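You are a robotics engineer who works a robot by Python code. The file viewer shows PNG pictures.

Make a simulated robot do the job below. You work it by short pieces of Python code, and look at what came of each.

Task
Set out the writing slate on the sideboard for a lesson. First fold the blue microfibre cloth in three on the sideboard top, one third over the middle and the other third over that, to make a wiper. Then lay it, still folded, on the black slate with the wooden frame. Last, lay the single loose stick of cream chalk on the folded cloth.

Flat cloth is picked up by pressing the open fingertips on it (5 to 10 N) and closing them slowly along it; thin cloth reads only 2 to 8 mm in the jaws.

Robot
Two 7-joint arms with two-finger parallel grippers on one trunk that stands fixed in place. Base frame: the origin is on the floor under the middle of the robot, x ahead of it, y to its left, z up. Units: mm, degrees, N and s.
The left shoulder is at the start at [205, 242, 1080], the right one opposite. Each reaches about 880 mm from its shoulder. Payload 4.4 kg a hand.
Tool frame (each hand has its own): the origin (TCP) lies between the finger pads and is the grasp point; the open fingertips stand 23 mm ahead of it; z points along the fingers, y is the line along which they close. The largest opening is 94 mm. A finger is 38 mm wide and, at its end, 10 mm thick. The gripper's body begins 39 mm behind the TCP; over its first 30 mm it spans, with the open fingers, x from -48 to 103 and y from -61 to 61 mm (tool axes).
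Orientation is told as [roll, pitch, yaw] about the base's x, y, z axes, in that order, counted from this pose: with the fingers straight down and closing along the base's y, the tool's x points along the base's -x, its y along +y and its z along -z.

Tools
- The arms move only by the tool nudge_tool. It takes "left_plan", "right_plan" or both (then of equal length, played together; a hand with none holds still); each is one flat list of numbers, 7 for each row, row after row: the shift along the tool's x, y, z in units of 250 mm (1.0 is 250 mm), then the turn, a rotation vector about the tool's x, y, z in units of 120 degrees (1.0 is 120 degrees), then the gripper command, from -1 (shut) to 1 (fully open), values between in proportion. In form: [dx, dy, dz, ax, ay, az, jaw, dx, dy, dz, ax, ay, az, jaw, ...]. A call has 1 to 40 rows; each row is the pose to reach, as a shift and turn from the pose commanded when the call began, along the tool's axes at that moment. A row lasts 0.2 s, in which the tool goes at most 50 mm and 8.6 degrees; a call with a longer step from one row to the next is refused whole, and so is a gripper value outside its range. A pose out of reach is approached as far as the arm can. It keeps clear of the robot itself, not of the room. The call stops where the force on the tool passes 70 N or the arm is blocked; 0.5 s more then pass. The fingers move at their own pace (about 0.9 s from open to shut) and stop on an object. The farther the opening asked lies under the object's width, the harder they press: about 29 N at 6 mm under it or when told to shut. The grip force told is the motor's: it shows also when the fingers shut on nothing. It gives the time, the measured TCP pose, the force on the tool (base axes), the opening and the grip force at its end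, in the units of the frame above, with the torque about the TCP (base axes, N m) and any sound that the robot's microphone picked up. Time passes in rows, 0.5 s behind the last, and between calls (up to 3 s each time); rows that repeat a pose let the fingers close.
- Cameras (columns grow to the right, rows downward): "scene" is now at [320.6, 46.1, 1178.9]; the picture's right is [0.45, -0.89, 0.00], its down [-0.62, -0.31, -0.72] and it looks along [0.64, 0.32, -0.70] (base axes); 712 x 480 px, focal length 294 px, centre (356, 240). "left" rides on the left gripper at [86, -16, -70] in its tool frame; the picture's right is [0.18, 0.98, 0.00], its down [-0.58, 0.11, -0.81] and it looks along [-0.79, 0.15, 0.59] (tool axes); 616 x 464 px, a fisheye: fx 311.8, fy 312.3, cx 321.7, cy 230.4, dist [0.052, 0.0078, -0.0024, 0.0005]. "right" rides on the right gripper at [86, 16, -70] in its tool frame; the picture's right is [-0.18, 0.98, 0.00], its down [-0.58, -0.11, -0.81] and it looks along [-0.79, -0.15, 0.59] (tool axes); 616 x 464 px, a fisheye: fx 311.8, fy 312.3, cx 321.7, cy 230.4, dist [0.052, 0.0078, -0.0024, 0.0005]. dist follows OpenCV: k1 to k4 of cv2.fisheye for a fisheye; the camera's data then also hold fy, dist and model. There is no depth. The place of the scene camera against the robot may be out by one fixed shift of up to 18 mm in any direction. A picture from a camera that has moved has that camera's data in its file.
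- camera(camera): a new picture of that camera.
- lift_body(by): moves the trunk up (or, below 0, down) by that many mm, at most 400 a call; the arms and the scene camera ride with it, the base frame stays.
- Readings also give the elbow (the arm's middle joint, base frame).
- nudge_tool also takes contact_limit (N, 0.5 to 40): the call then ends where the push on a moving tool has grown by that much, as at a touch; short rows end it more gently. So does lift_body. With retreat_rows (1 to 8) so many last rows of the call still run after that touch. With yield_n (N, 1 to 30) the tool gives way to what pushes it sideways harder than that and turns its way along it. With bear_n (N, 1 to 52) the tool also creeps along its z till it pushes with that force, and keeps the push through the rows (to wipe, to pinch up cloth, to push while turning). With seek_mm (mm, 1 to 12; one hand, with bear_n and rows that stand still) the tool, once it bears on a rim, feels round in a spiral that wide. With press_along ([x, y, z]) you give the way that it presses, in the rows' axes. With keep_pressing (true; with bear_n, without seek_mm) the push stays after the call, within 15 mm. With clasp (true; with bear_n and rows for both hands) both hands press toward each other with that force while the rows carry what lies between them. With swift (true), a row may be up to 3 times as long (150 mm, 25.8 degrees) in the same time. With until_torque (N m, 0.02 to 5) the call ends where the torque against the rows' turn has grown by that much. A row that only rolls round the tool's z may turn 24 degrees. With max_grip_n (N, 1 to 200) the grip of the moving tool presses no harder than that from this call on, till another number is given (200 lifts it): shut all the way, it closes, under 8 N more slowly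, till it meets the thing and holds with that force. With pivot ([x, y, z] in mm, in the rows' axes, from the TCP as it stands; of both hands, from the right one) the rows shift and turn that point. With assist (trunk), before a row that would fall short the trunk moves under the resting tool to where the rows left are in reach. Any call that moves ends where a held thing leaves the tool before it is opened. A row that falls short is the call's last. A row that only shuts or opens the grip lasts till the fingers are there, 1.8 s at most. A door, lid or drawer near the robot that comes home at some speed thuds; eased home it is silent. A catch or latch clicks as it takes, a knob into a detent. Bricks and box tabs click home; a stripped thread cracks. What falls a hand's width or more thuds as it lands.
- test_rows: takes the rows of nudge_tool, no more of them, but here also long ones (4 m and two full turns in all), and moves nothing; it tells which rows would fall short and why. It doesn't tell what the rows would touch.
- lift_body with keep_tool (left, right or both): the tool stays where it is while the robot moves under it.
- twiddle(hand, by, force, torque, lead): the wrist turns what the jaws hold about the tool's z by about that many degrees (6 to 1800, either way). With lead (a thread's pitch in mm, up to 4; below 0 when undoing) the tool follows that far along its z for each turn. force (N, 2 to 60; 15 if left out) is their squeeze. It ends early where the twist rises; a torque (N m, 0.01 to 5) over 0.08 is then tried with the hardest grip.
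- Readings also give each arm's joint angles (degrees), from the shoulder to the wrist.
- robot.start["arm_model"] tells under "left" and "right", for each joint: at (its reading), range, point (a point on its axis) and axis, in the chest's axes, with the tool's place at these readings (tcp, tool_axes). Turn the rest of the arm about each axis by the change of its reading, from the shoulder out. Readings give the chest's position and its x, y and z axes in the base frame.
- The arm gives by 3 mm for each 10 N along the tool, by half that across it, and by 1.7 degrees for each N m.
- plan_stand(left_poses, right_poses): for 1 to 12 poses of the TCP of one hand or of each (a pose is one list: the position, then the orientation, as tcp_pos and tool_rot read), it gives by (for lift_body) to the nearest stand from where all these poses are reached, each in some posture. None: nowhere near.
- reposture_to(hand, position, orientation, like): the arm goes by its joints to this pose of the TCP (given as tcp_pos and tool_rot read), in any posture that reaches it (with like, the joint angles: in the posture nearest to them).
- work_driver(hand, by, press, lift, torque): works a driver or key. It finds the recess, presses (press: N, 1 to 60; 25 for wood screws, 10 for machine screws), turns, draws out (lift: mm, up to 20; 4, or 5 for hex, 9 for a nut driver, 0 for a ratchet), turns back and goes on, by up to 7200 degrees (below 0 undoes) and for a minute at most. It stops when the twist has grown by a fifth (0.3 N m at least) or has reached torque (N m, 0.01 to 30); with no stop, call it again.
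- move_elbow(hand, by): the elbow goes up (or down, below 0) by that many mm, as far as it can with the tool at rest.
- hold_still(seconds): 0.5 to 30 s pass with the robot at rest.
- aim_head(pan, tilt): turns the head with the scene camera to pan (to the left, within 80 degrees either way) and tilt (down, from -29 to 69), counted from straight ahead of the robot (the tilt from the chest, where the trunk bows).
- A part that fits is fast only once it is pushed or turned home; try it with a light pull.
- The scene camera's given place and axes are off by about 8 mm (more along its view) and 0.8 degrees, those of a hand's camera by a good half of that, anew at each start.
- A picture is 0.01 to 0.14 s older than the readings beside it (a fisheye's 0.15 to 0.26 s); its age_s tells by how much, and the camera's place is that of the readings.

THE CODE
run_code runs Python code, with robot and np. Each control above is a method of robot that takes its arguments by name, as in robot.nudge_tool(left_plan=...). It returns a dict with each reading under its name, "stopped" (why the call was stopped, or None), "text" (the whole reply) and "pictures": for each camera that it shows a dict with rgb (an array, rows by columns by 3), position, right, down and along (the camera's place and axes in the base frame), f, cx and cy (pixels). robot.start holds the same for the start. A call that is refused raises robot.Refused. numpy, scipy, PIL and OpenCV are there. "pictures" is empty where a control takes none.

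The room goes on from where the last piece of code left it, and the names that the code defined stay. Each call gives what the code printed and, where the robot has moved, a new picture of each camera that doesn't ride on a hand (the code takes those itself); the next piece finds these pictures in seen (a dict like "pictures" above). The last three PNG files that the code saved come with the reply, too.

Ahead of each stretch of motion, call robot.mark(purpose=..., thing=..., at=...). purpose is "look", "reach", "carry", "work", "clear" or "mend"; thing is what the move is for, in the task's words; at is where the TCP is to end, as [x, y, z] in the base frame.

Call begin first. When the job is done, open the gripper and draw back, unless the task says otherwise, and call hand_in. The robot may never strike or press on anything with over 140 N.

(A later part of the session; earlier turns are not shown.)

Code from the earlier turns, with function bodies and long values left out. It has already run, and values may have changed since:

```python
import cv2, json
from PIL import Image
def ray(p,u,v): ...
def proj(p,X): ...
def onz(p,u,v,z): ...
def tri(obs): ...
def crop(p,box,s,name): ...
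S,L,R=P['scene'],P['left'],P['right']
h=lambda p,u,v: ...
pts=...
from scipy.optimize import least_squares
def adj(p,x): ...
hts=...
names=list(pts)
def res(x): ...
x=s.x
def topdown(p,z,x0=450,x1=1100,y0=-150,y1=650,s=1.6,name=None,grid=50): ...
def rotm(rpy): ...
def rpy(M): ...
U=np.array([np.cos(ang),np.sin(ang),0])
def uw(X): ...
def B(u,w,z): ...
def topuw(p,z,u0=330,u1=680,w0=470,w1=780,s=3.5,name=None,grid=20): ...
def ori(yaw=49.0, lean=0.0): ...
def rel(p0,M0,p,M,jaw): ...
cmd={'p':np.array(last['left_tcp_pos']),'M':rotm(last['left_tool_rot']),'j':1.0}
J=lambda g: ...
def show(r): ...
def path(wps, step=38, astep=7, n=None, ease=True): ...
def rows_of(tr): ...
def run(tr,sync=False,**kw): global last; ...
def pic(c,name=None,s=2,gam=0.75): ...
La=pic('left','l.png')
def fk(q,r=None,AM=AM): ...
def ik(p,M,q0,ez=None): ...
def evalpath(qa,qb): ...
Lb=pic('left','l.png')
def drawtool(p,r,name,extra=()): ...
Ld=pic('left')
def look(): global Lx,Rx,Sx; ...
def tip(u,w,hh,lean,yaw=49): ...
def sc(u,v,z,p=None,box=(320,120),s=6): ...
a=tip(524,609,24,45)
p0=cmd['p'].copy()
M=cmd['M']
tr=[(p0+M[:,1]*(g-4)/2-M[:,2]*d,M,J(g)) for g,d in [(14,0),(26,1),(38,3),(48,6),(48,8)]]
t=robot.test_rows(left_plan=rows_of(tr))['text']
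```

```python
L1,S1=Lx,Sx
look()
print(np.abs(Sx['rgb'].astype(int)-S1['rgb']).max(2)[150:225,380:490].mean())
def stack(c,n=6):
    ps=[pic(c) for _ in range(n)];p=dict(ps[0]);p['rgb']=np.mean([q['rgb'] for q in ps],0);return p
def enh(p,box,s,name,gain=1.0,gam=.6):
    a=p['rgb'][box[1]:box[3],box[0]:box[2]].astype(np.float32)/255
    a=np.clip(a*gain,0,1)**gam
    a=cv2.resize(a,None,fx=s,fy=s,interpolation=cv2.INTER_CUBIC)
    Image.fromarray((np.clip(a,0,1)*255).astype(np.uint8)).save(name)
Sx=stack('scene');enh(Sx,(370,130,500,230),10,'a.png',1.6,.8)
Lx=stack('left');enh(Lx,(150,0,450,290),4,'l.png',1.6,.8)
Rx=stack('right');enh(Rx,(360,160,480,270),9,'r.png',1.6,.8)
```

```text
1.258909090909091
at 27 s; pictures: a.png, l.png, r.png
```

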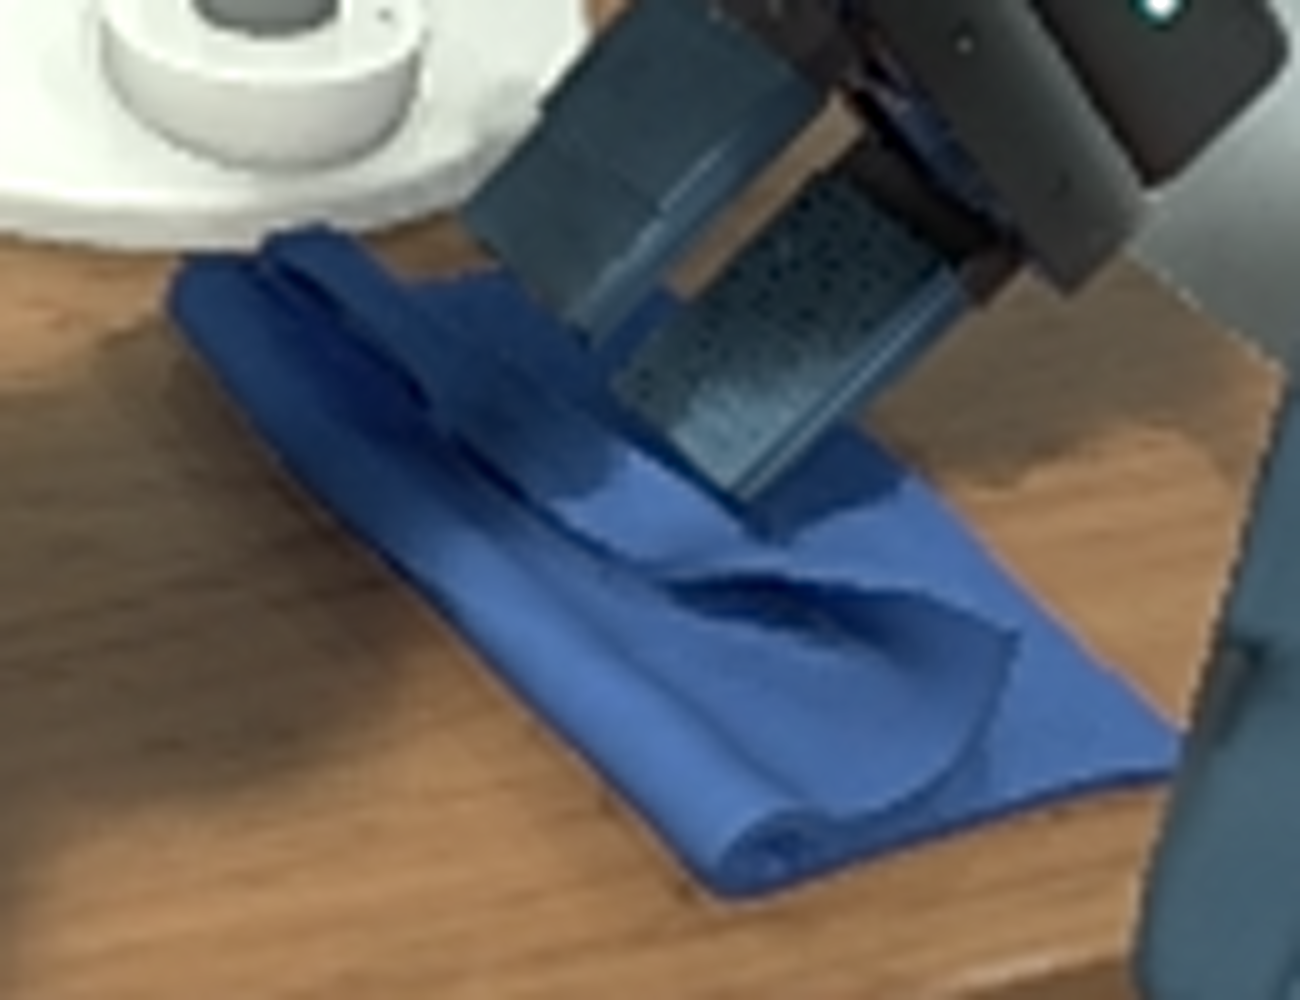

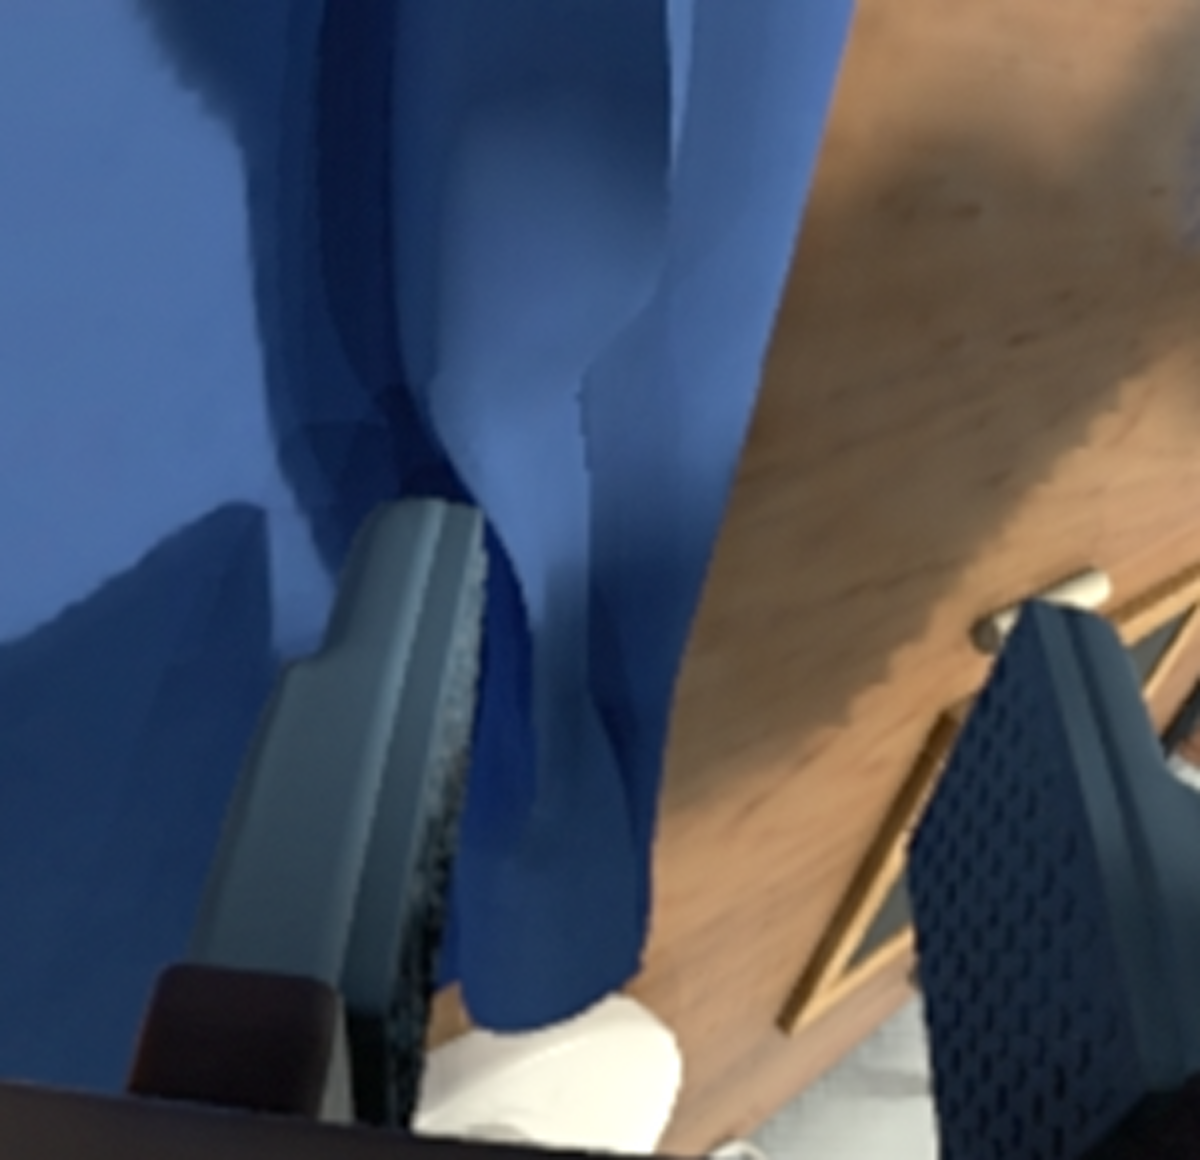

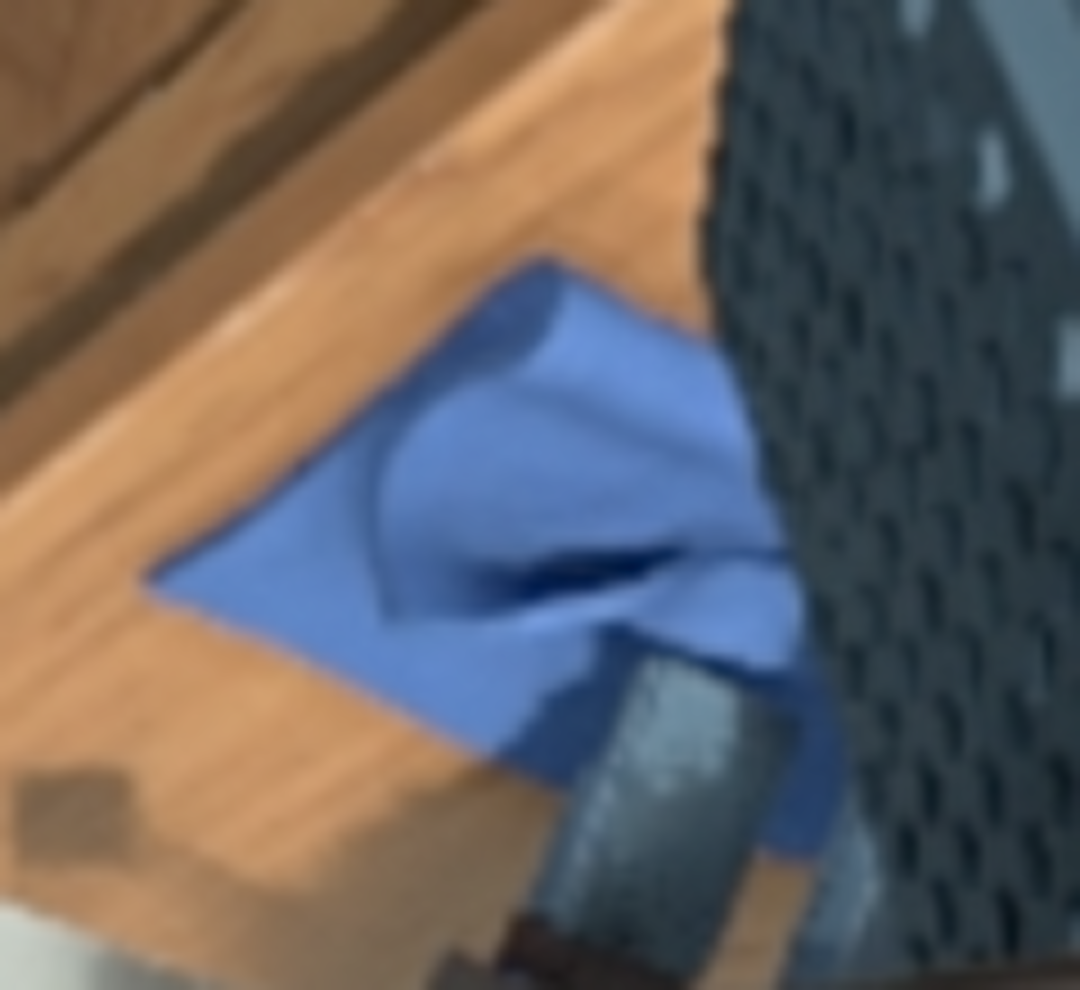

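```python
def toolframe(p):
    # tool axes from the left camera's given axes
    Cc=np.array([[0.18,0.98,0.0],[-0.58,0.11,-0.81],[-0.79,0.15,0.59]]).T
    return np.array([p['right'],p['down'],p['along']]).T@CI
Ml0=rotm(robot.start['left_tool_rot']);CI=np.linalg.inv(Ml0.T@np.array([L['right'],L['down'],L['along']]).T)
cpos=Ml0.T@(L['position']-np.array(robot.start['left_tcp_pos']))
def adjl(p,x):
    M=toolframe(p);return adj(p,np.r_[M@x[:3],M@x[3:6]])
ob={n:list(v) for n,v in pts.items()}
ob['cloth farleft']+=[h(La,601,385),h(Lb,258,295),h(Ld,664,562)]
ob['cloth farright']+=[h(La,163,357),h(Ld,119,490)]
ob['pencil tip']+=[h(La,1079,436),h(Lb,728,325),h(Ld,1141,588)]
ob['slate nl']+=[h(La,1079,511)]
ob['slate nr']+=[h(Lb,390,364)]
ob['paper']+=[h(Lb,1076,278)]
ob['chalk r']+=[h(Lb,366,310)]
ob['eraser']+=[h(La,1121,292),h(Lb,639,147)]
def res2(x):
    r=[];cache={}
    def cam(p):
        if id(p) not in cache: cache[id(p)]=adj(p,x[:6]) if p is S else adj(p,x[12:18]) if p is R else adjl(p,x[6:12])
        return cache[id(p)]
    for i,n in enumerate(names):
        X=np.array([x[19+2*i],x[20+2*i],850+hts[n]])
        for p,u,v in ob[n]: r+=list((proj(cam(p),X)[0]-[u,v])/1.0)
    M=toolframe(Ld);P0=Ld['position']-M@cpos;g=17.4+x[18]
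    for (sx,sy),(u,v) in [((19,-g),(578,258)),((19,g),(782,294)),((-19,g),(727,412))]:
        r+=list((proj(cam(Ld),P0+M@np.array([sx,sy,23]))[0]-[u/2-.25,v/2-.25])/1.5)
    r+=list(x[:3]/12)+list(x[3:6]/.6)+list(x[6:9]/3)+list(x[9:12]/.4)+list(x[12:15]/3)+list(x[15:18]/.4)+[x[18]/2]
    return np.array(r)
x1=x.copy();x1[6:12]=0;x1[18]=0
s=least_squares(res2,x1,loss='soft_l1');x2=s.x
np.set_printoptions(precision=2);print(x2[:19],np.abs(s.fun).max(),s.fun.std());np.set_printoptions(precision=1)
for i,n in enumerate(names): print(n,x2[19+2*i:21+2*i],uw(x2[19+2*i:21+2*i]))
xs=x2[:6].copy();xl=x2[6:12].copy();xr=x2[12:18].copy();ZT=850
def pic(c,name=None,s=2,gam=0.75):
    p=robot.camera(camera=c)['pictures'][c]
    p=adj(p,xs) if c=='scene' else adjl(p,xl) if c=='left' else adj(p,xr)
    if name:
        im=Image.fromarray((255*(p['rgb']/255.)**gam).astype(np.uint8));im.resize((im.width*s,im.height*s),Image.LANCZOS).save(name)
    return p
Sx=stack('scene');Lx=stack('left');Rx=stack('right')
def c_(p,u,v,box,s): return (p,box[0]+u/s-.5,box[1]+v/s-.5)
bs,bl=(370,130),(150,0)
def curve3(A,ba,sa,pa,Bc,bb,sb,pb):
    # for each point in A, the best match on polyline pb in B
    pb=np.array(pb,float);dense=np.concatenate([np.linspace(pb[i],pb[i+1],30) for i in range(len(pb)-1)])
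    for u,v in pa:
        c=[tri([c_(A,u,v,ba,sa),c_(Bc,a,b,bb,sb)]) for a,b in dense];k=int(np.argmin([e[1][0] for e in c]));print((u,v),uw(c[k][0]),c[k][1],dense[k])
curve3(Lx,bl,4,[(668,20),(668,240),(585,380),(588,550),(590,690),(635,830),(643,960)],Sx,bs,10,[(260,245),(330,310),(420,390),(470,450),(560,535),(640,575),(760,570),(900,590),(1018,630)])
for uv in[(705,870),(560,725),(360,535),(168,300)]:print('fold',uw(onz(*c_(Sx,*uv,bs,10),856)))
print('corner',uw(tri([c_(Sx,1018,630,bs,10),c_(Rx,388,625,(360,160),9)])[0]),'NR',uw(onz(*c_(Rx,143,582,(360,160),9),852)))
```

```text
[ -4.04 -10.46 -17.43  -0.71  -0.11  -0.39  -1.62  -4.16   3.68   0.2   -0.58   0.05   3.87   1.47  -1.18   0.02  -0.06  -0.     1.32] 2.597128279154125 0.7574103866066134
table corner [825.5 -88.6] [681.1 474.7]
cloth nearright [783.    2.2] [589.6 515.4]
cloth nearleft [645.  123.2] [406.  516.1]
cloth farleft [767.7 262.4] [407.2 701.7]
cloth farright [910.4 138.2] [596.4 701.6]
chalk l [690.5 349.3] [291.9 716.6]
chalk r [728.5 302.6] [351.3 706.3]
slate nr [743.  330.8] [343.7 737.1]
slate fr [851.5 432.7] [358.8 885.3]
slate nl [602.  483.1] [137.3 759.5]
stain [620.7 228. ] [318.9 579.3]
eraser [581.7 311.8] [234.4 616.9]
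eraser2 [590.6 292.1] [254.1 608. ]
pencil tip [599.4 408.7] [184.3 701.7]
pencil end [475.8 297.5] [164.  536.7]
paper [440.8 470.2] [ 24.2 644.1]
(668, 20) [531.1 543.5 884.4] [0.0, 0.0] [890.3 588.6]
(668, 240) [519.8 564.1 877.9] [0.0, 0.0] [751.7 570.3]
(585, 380) [513.6 585.9 865.2] [0.0, 0.0] [634.5 572.2]
(588, 550) [508.2 610.1 864.4] [0.0, 0.0] [535.2 511.6]
(590, 690) [506.  632.  866.6] [0.0, 0.0] [464.8 443.8]
(635, 830) [499.7 657.2 874. ] [0.1, 0.1] [373.4 348.6]
(643, 960) [494.6 690.5 878.1] [0.1, 0.1] [269.7 254. ]
fold [486.1 520.1 856. ]
fold [485.1 562.3 856. ]
fold [481.8 626.1 856. ]
fold [487.7 716.6 856. ]
corner [545.4 528.4 883.6] NR [589.2 515.6 852. ]
at 27 s; pictures: none, as the robot has not moved
```

```python
a=tip(524,614,42,15);b=tip(526,614,26,0);c=tip(526,614,10,0)
robot.mark(purpose='mend',thing='blue microfibre cloth',at=c[0].round().tolist())
tr=path([(a[0],a[1],J(50)),(b[0],b[1],J(50)),(c[0],c[1],J(50))],n=14)
t=robot.test_rows(left_plan=rows_of(tr))['text'];print(t)
def look(lbox=(120,0,500,300)):
    global Lx,Sx,Rx
    Sx=stack('scene',4);enh(Sx,(350,130,500,235),8,'a.png',1.6,.8)
    Lx=stack('left',3);enh(Lx,(0,0,616,330),2,'l.png',1.4,.8)
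    Rx=stack('right',4);enh(Rx,(360,160,480,270),7,'r.png',1.6,.8)
if 'every row' in t:
    r=run(tr);look()
```

```text
every row is in reach
stop None | t 30.3 | tcp [798.8, 116.5, 880.9] uw [526.4 612.  880.9] rot [-0.1, -0.4, 48.9] F [-0.3, -0.8, 1.4] T [0.02, 0.01, 0.01] gap 49.3 grip 0.1 elbow [567.7, 320.7, 1200.6] q [134.9, 47.0, -119.5, 78.3, 118.0, -60.5, 95.9]
at 30 s; pictures: scene, a.png, l.png, r.png
```

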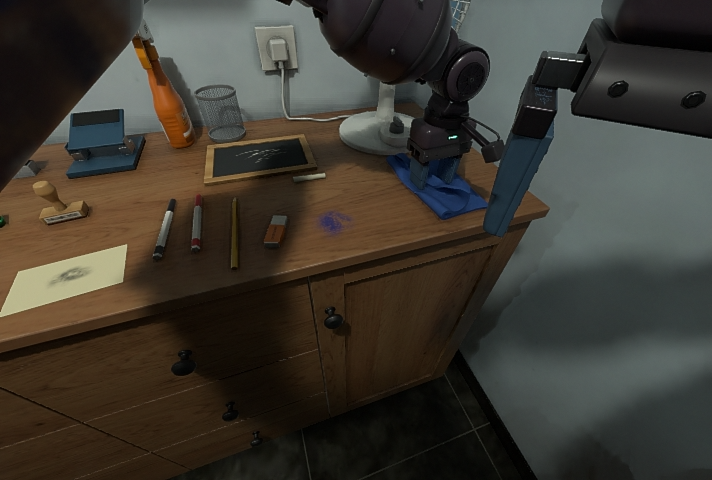

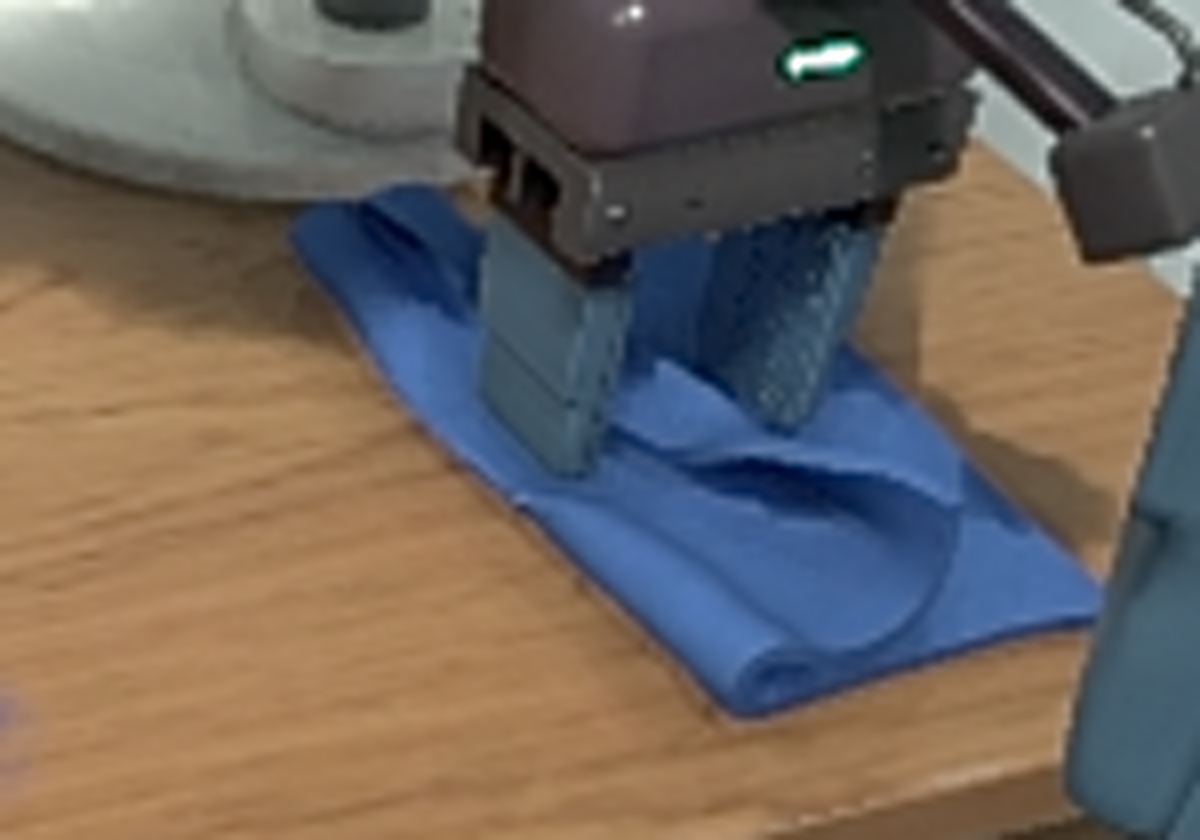

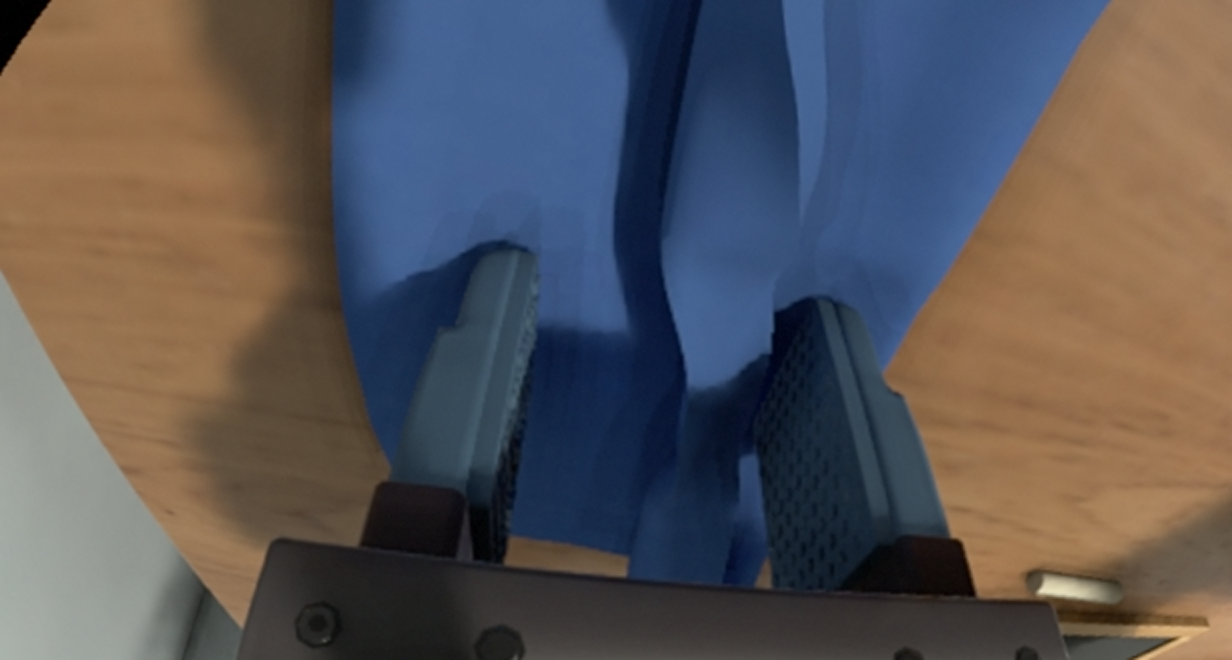

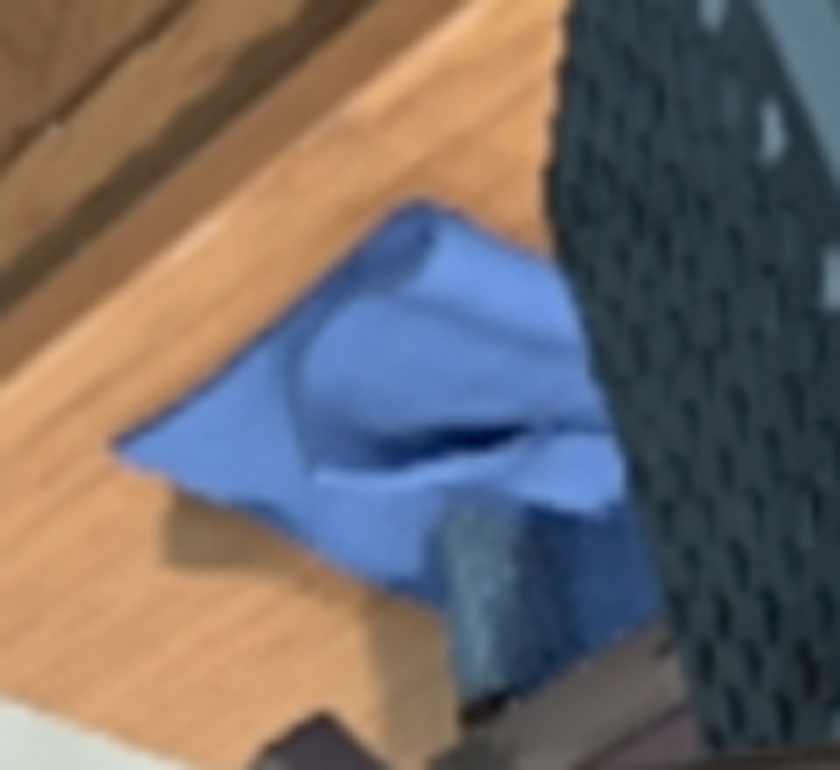

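```python
p0=B(526,614,884.5);M=ori()
tr=[(p0+U*(50-g)/2,M,J(g)) for g in (50,45,40,35,30,25,20)]
robot.mark(purpose='mend',thing='blue microfibre cloth',at=tr[-1][0].round().tolist())
r=run(tr);look()
```

```text
stop None | t 32.4 | tcp [811.5, 108.5, 883.8] uw [541.3 614.3 883.8] rot [0.2, -0.2, 48.9] F [-0.5, -0.6, 0.2] T [0.03, -0.04, 0.05] gap 19.7 grip 0.1 elbow [570.4, 315.0, 1191.7] q [134.0, 45.1, -118.2, 74.2, 118.9, -62.2, 94.3]
at 32 s; pictures: scene, a.png, l.png, r.png
```

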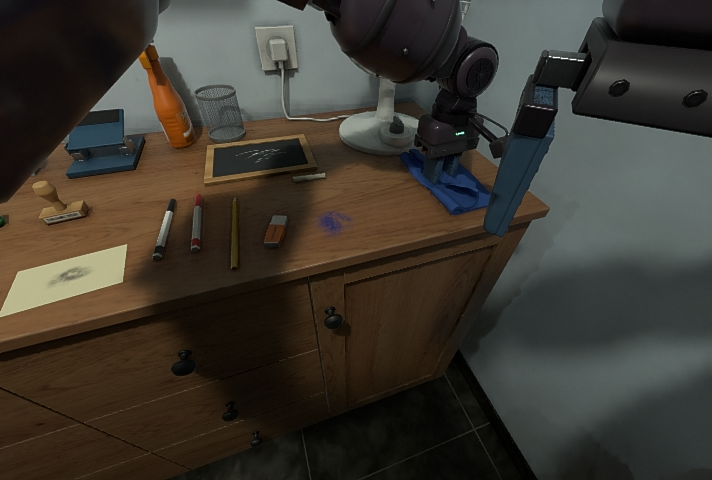

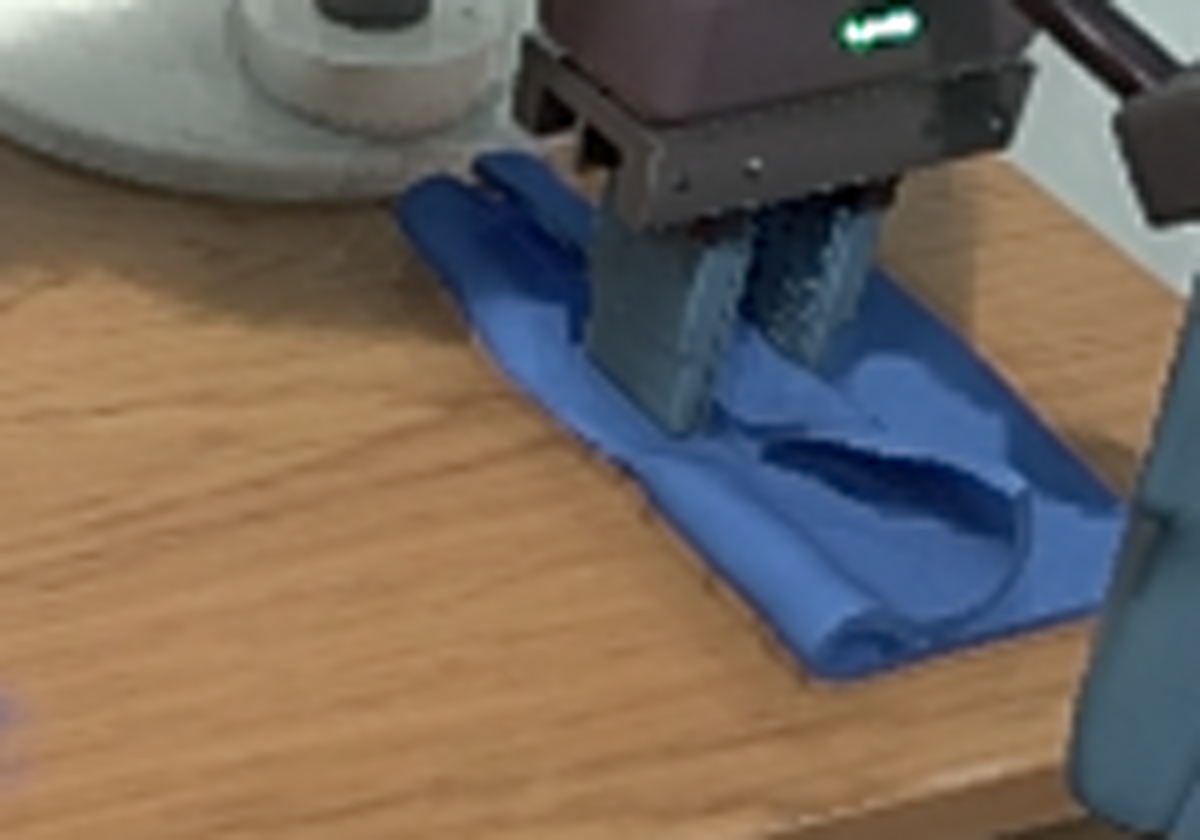

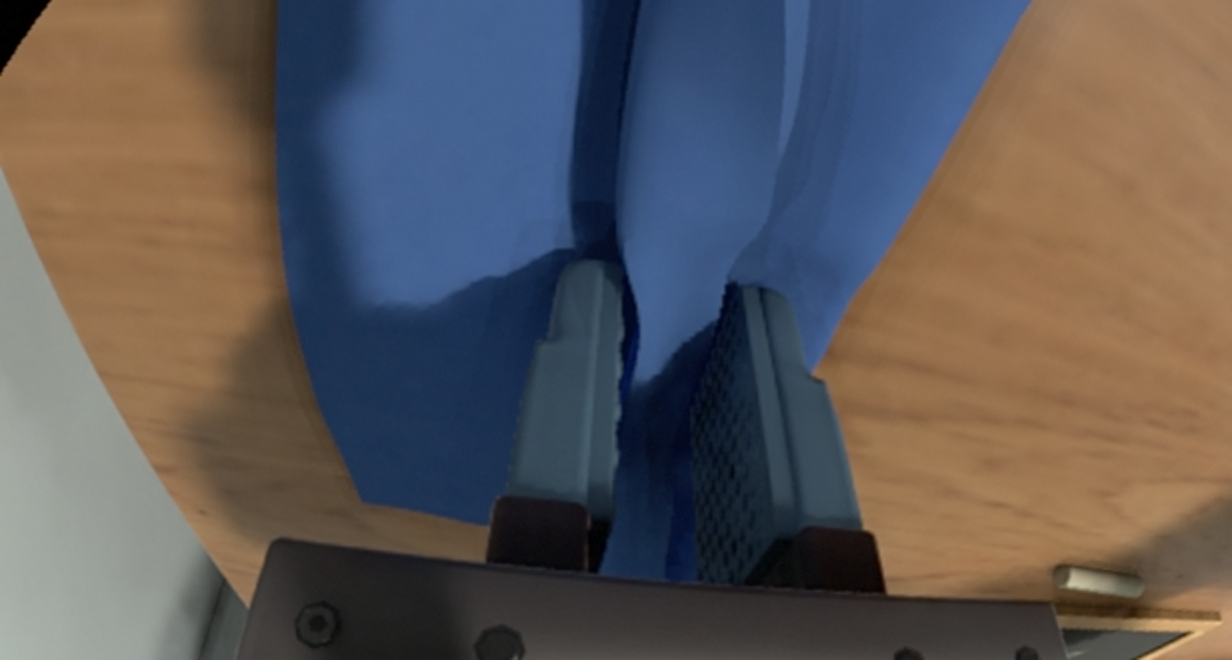

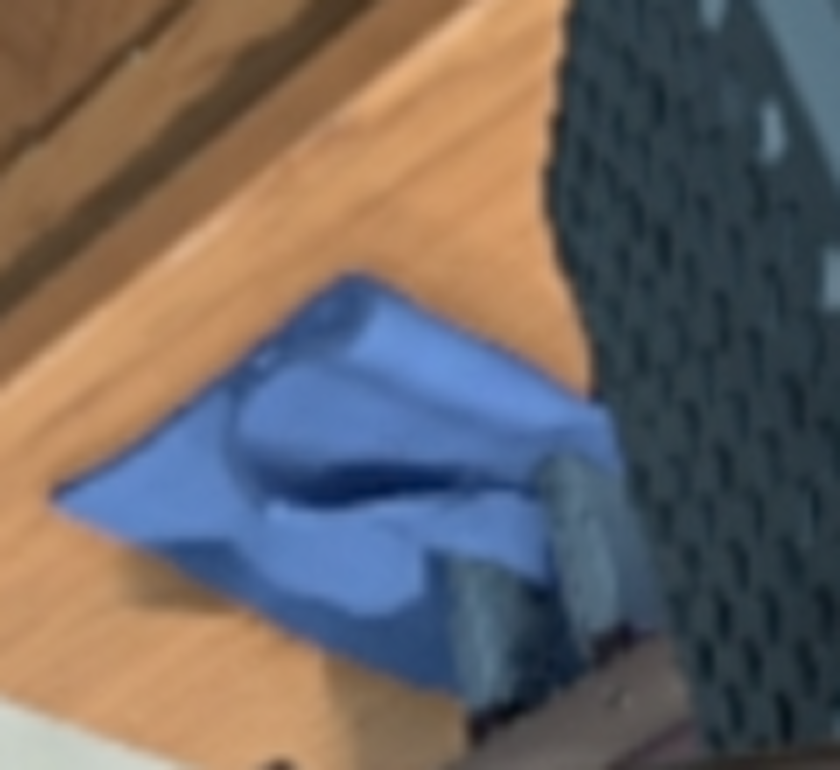

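```python
M=ori()
tr=[(B(541+du,614,884.5+dz),M,J(20)) for du,dz in [(1,1.5),(3,3),(6,4.5),(9,5.5),(13,6.5),(17,7)]]
robot.mark(purpose='mend',thing='blue microfibre cloth',at=tr[-1][0].round().tolist())
r=run(tr);look()
```

```text
stop None | t 34.0 | tcp [822.7, 96.6, 889.1] uw [557.5 612.6 889.1] rot [0.2, -0.1, 48.9] F [1.2, 0.1, -0.9] T [-0.01, 0.01, 0.02] gap 19.7 grip 0.0 elbow [575.8, 295.5, 1187.9] q [133.4, 42.9, -116.9, 70.0, 119.8, -64.3, 93.0]
at 34 s; pictures: scene, a.png, l.png, r.png
```

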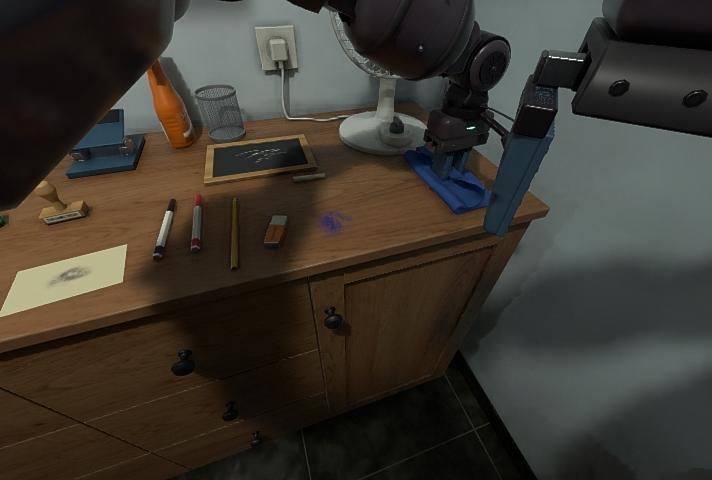

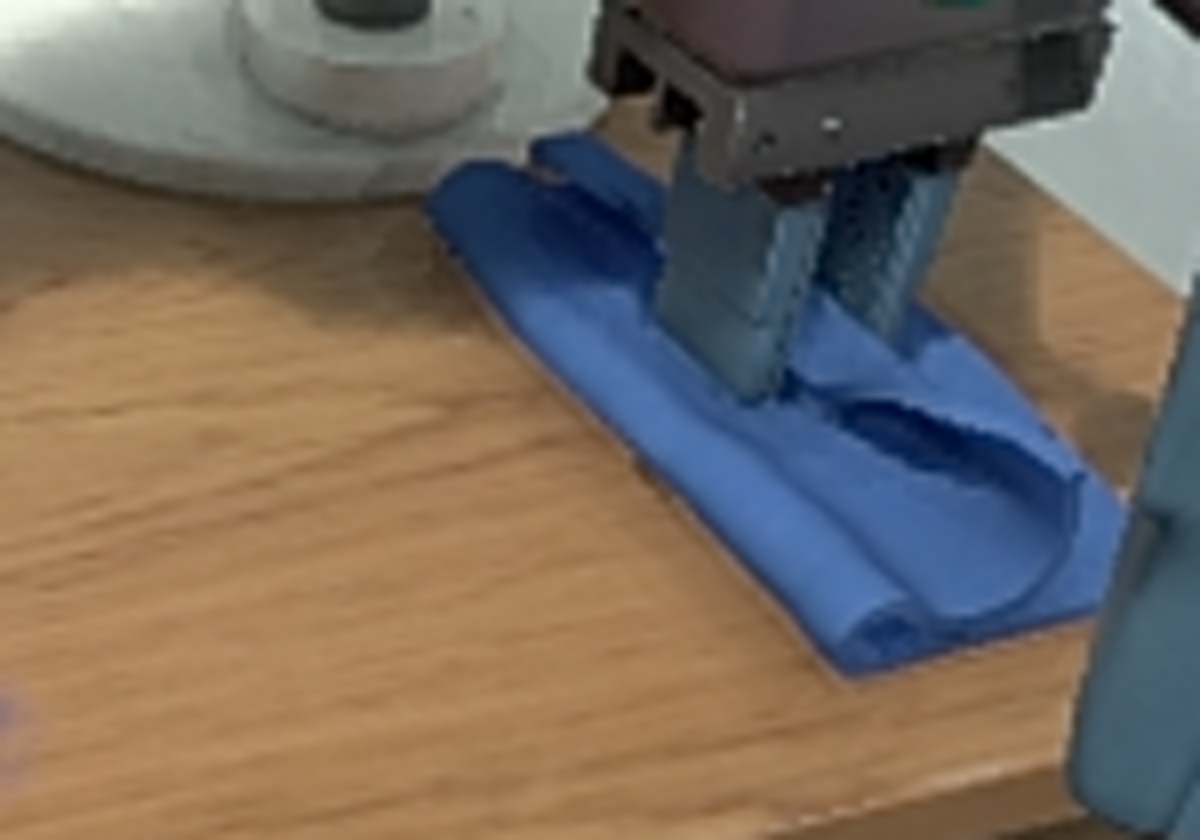

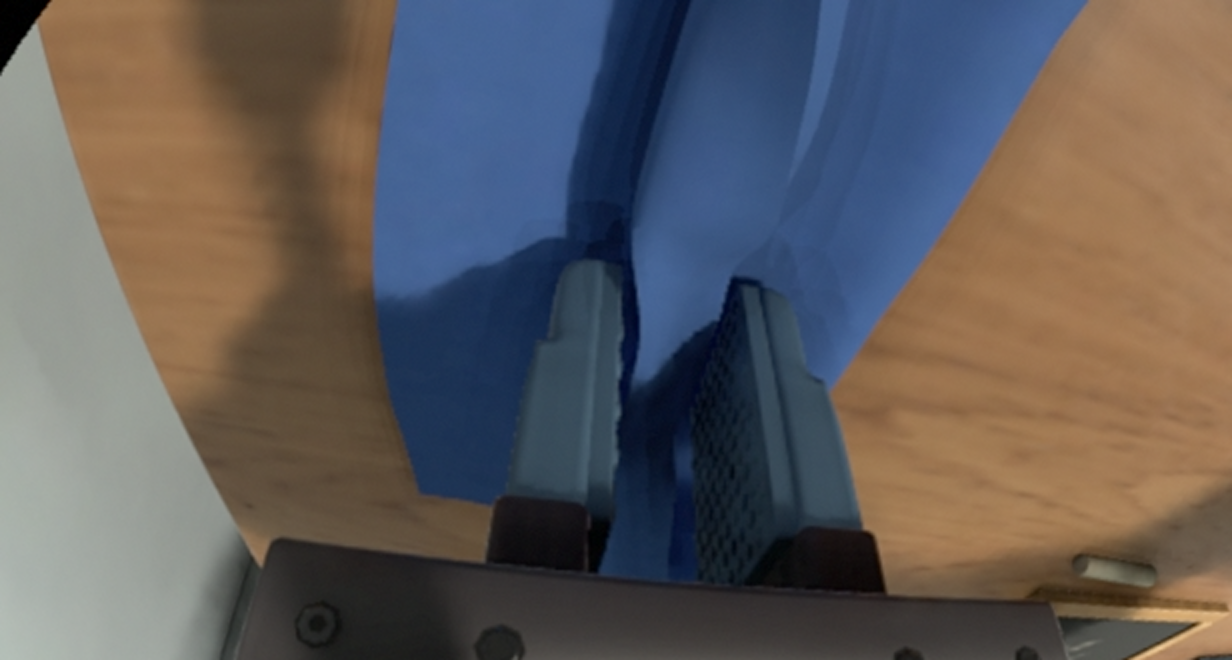

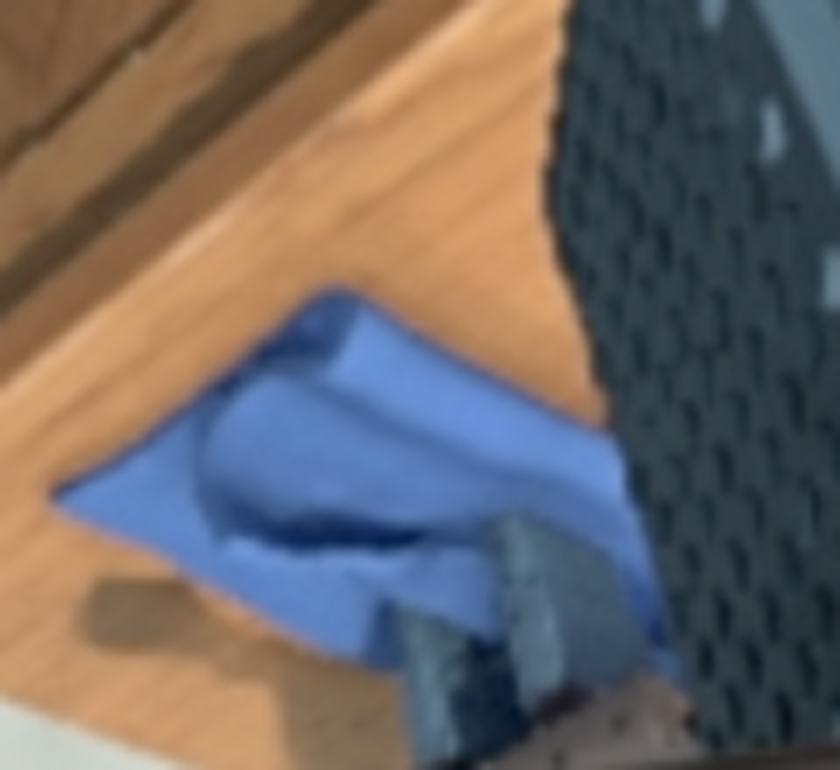

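```python
def u8(p): return dict(p,rgb=np.clip(p['rgb'],0,255).astype(np.uint8))
def maps(z=853,u0=440,u1=680,w0=480,w1=740,s=2.4,cams=None,name='m.png'):
    ims=[topuw(u8(p),z,u0,u1,w0,w1,s) for p in (cams or (Sx,Lx,Rx))]
    Image.fromarray(np.hstack(ims)).save(name)
maps()
```

```text
at 34 s; pictures: m.png
```

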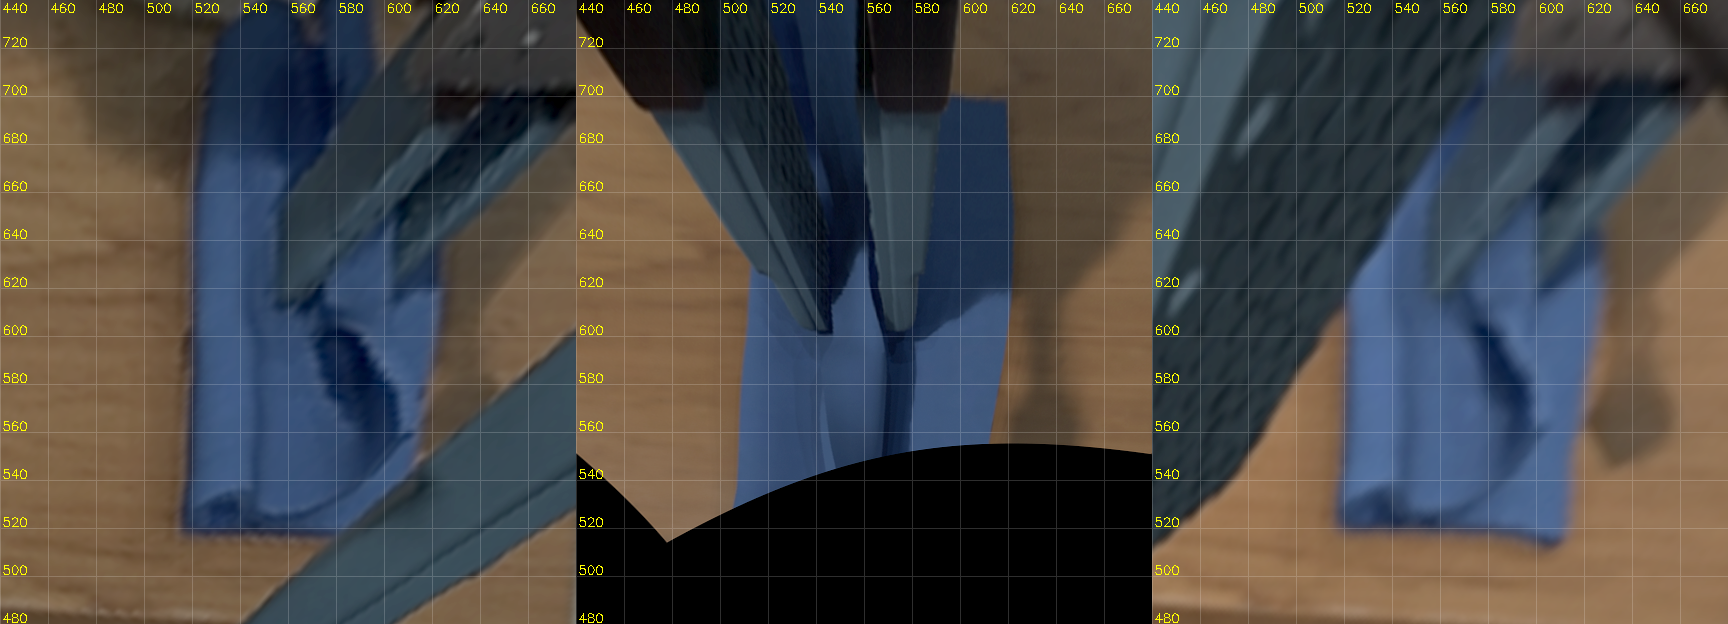

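```python
M=ori()
robot.mark(purpose='mend',thing='blue microfibre cloth',at=B(567,547,889).round().tolist())
tr=[(B(u,w,z),M,J(g)) for u,w,z,g in [(558,614,891,30),(561,614,891,42),(565,613,891,48),(566,606,891,48),(566,592,891,48),(566,575,891,48),(566,559,890.5,48),(566,550,890,48),(566,547,890,48)]]
r=run(tr);look()
```

```text
stop None | t 36.8 | tcp [786.9, 40.1, 889.6] uw [567.6 546.5 889.6] rot [0.2, -0.2, 48.9] F [0.5, 0.0, 0.0] T [-0.03, -0.02, -0.01] gap 47.7 grip 0.0 elbow [573.5, 270.4, 1201.5] q [136.5, 39.6, -117.4, 76.4, 119.1, -61.8, 101.9]
at 37 s; pictures: scene, a.png, l.png, r.png
```

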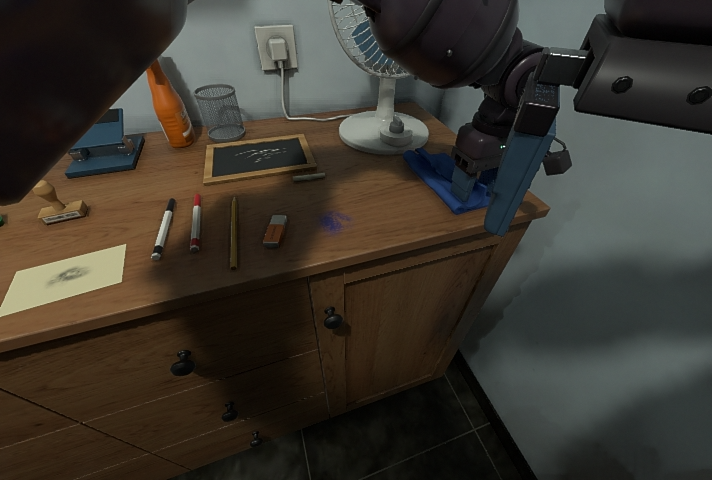

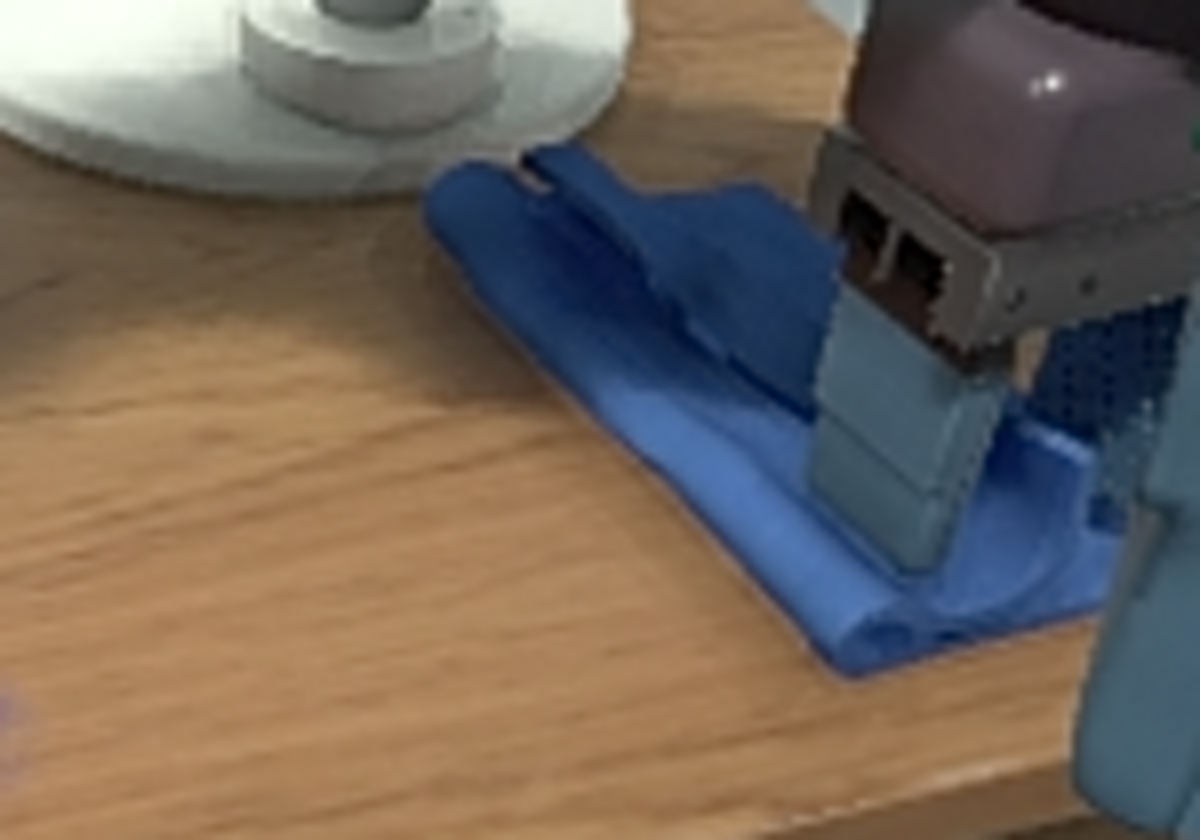

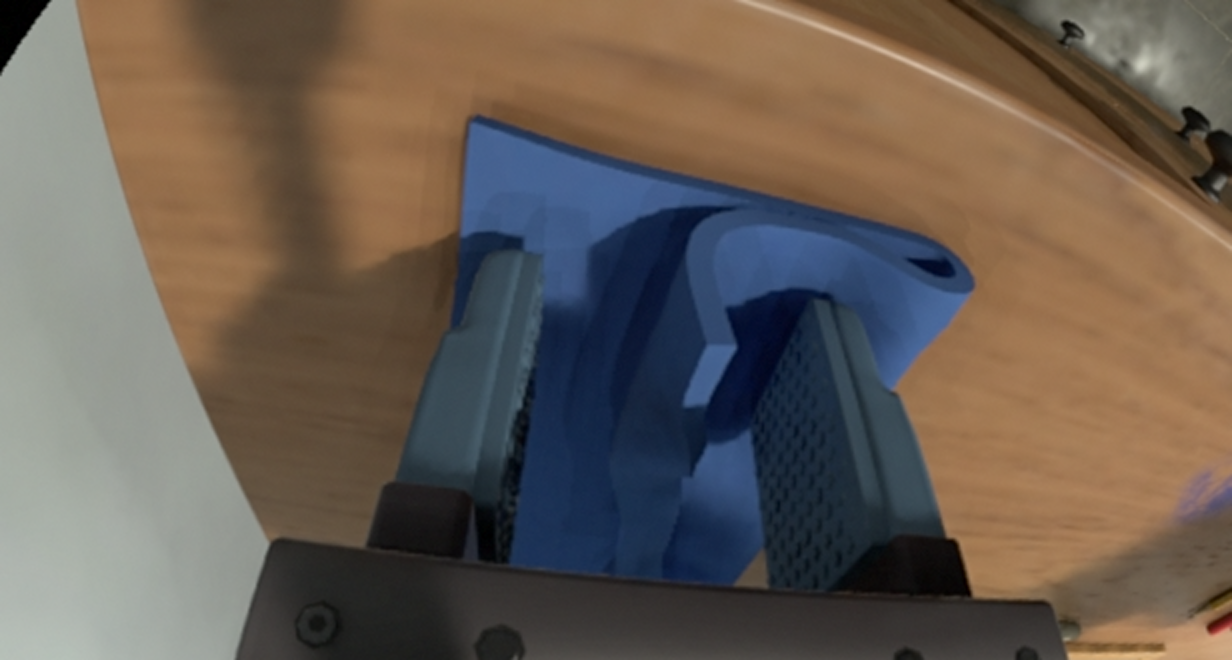

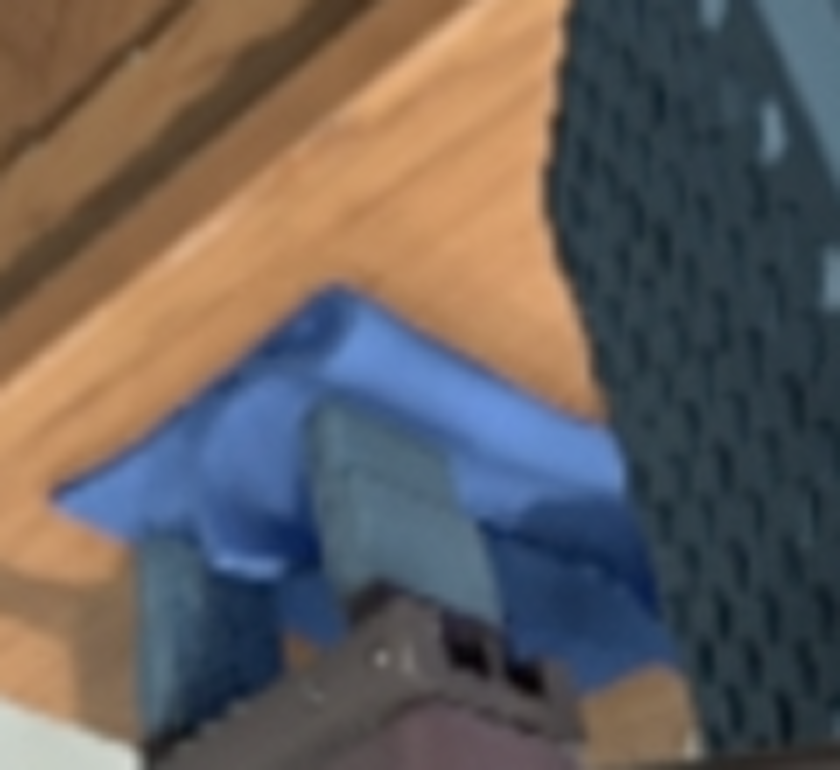

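```python
tr=[(B(u,547,890),M,J(g)) for u,g in [(566,40),(567,32),(568,24),(569,17),(570,11),(571,6),(571,0),(571,0)]]
r=run(tr);look()
```

```text
stop None | t 39.7 | tcp [788.5, 37.7, 887.6] uw [570.4 545.8 887.6] rot [0.2, -0.1, 48.9] F [0.3, 0.1, 1.1] T [0.0, -0.05, -0.02] gap 3.3 grip 29.1 elbow [575.8, 264.4, 1199.1] q [136.3, 38.6, -118.0, 75.0, 120.2, -61.7, 101.1]
at 40 s; pictures: scene, a.png, l.png, r.png
```

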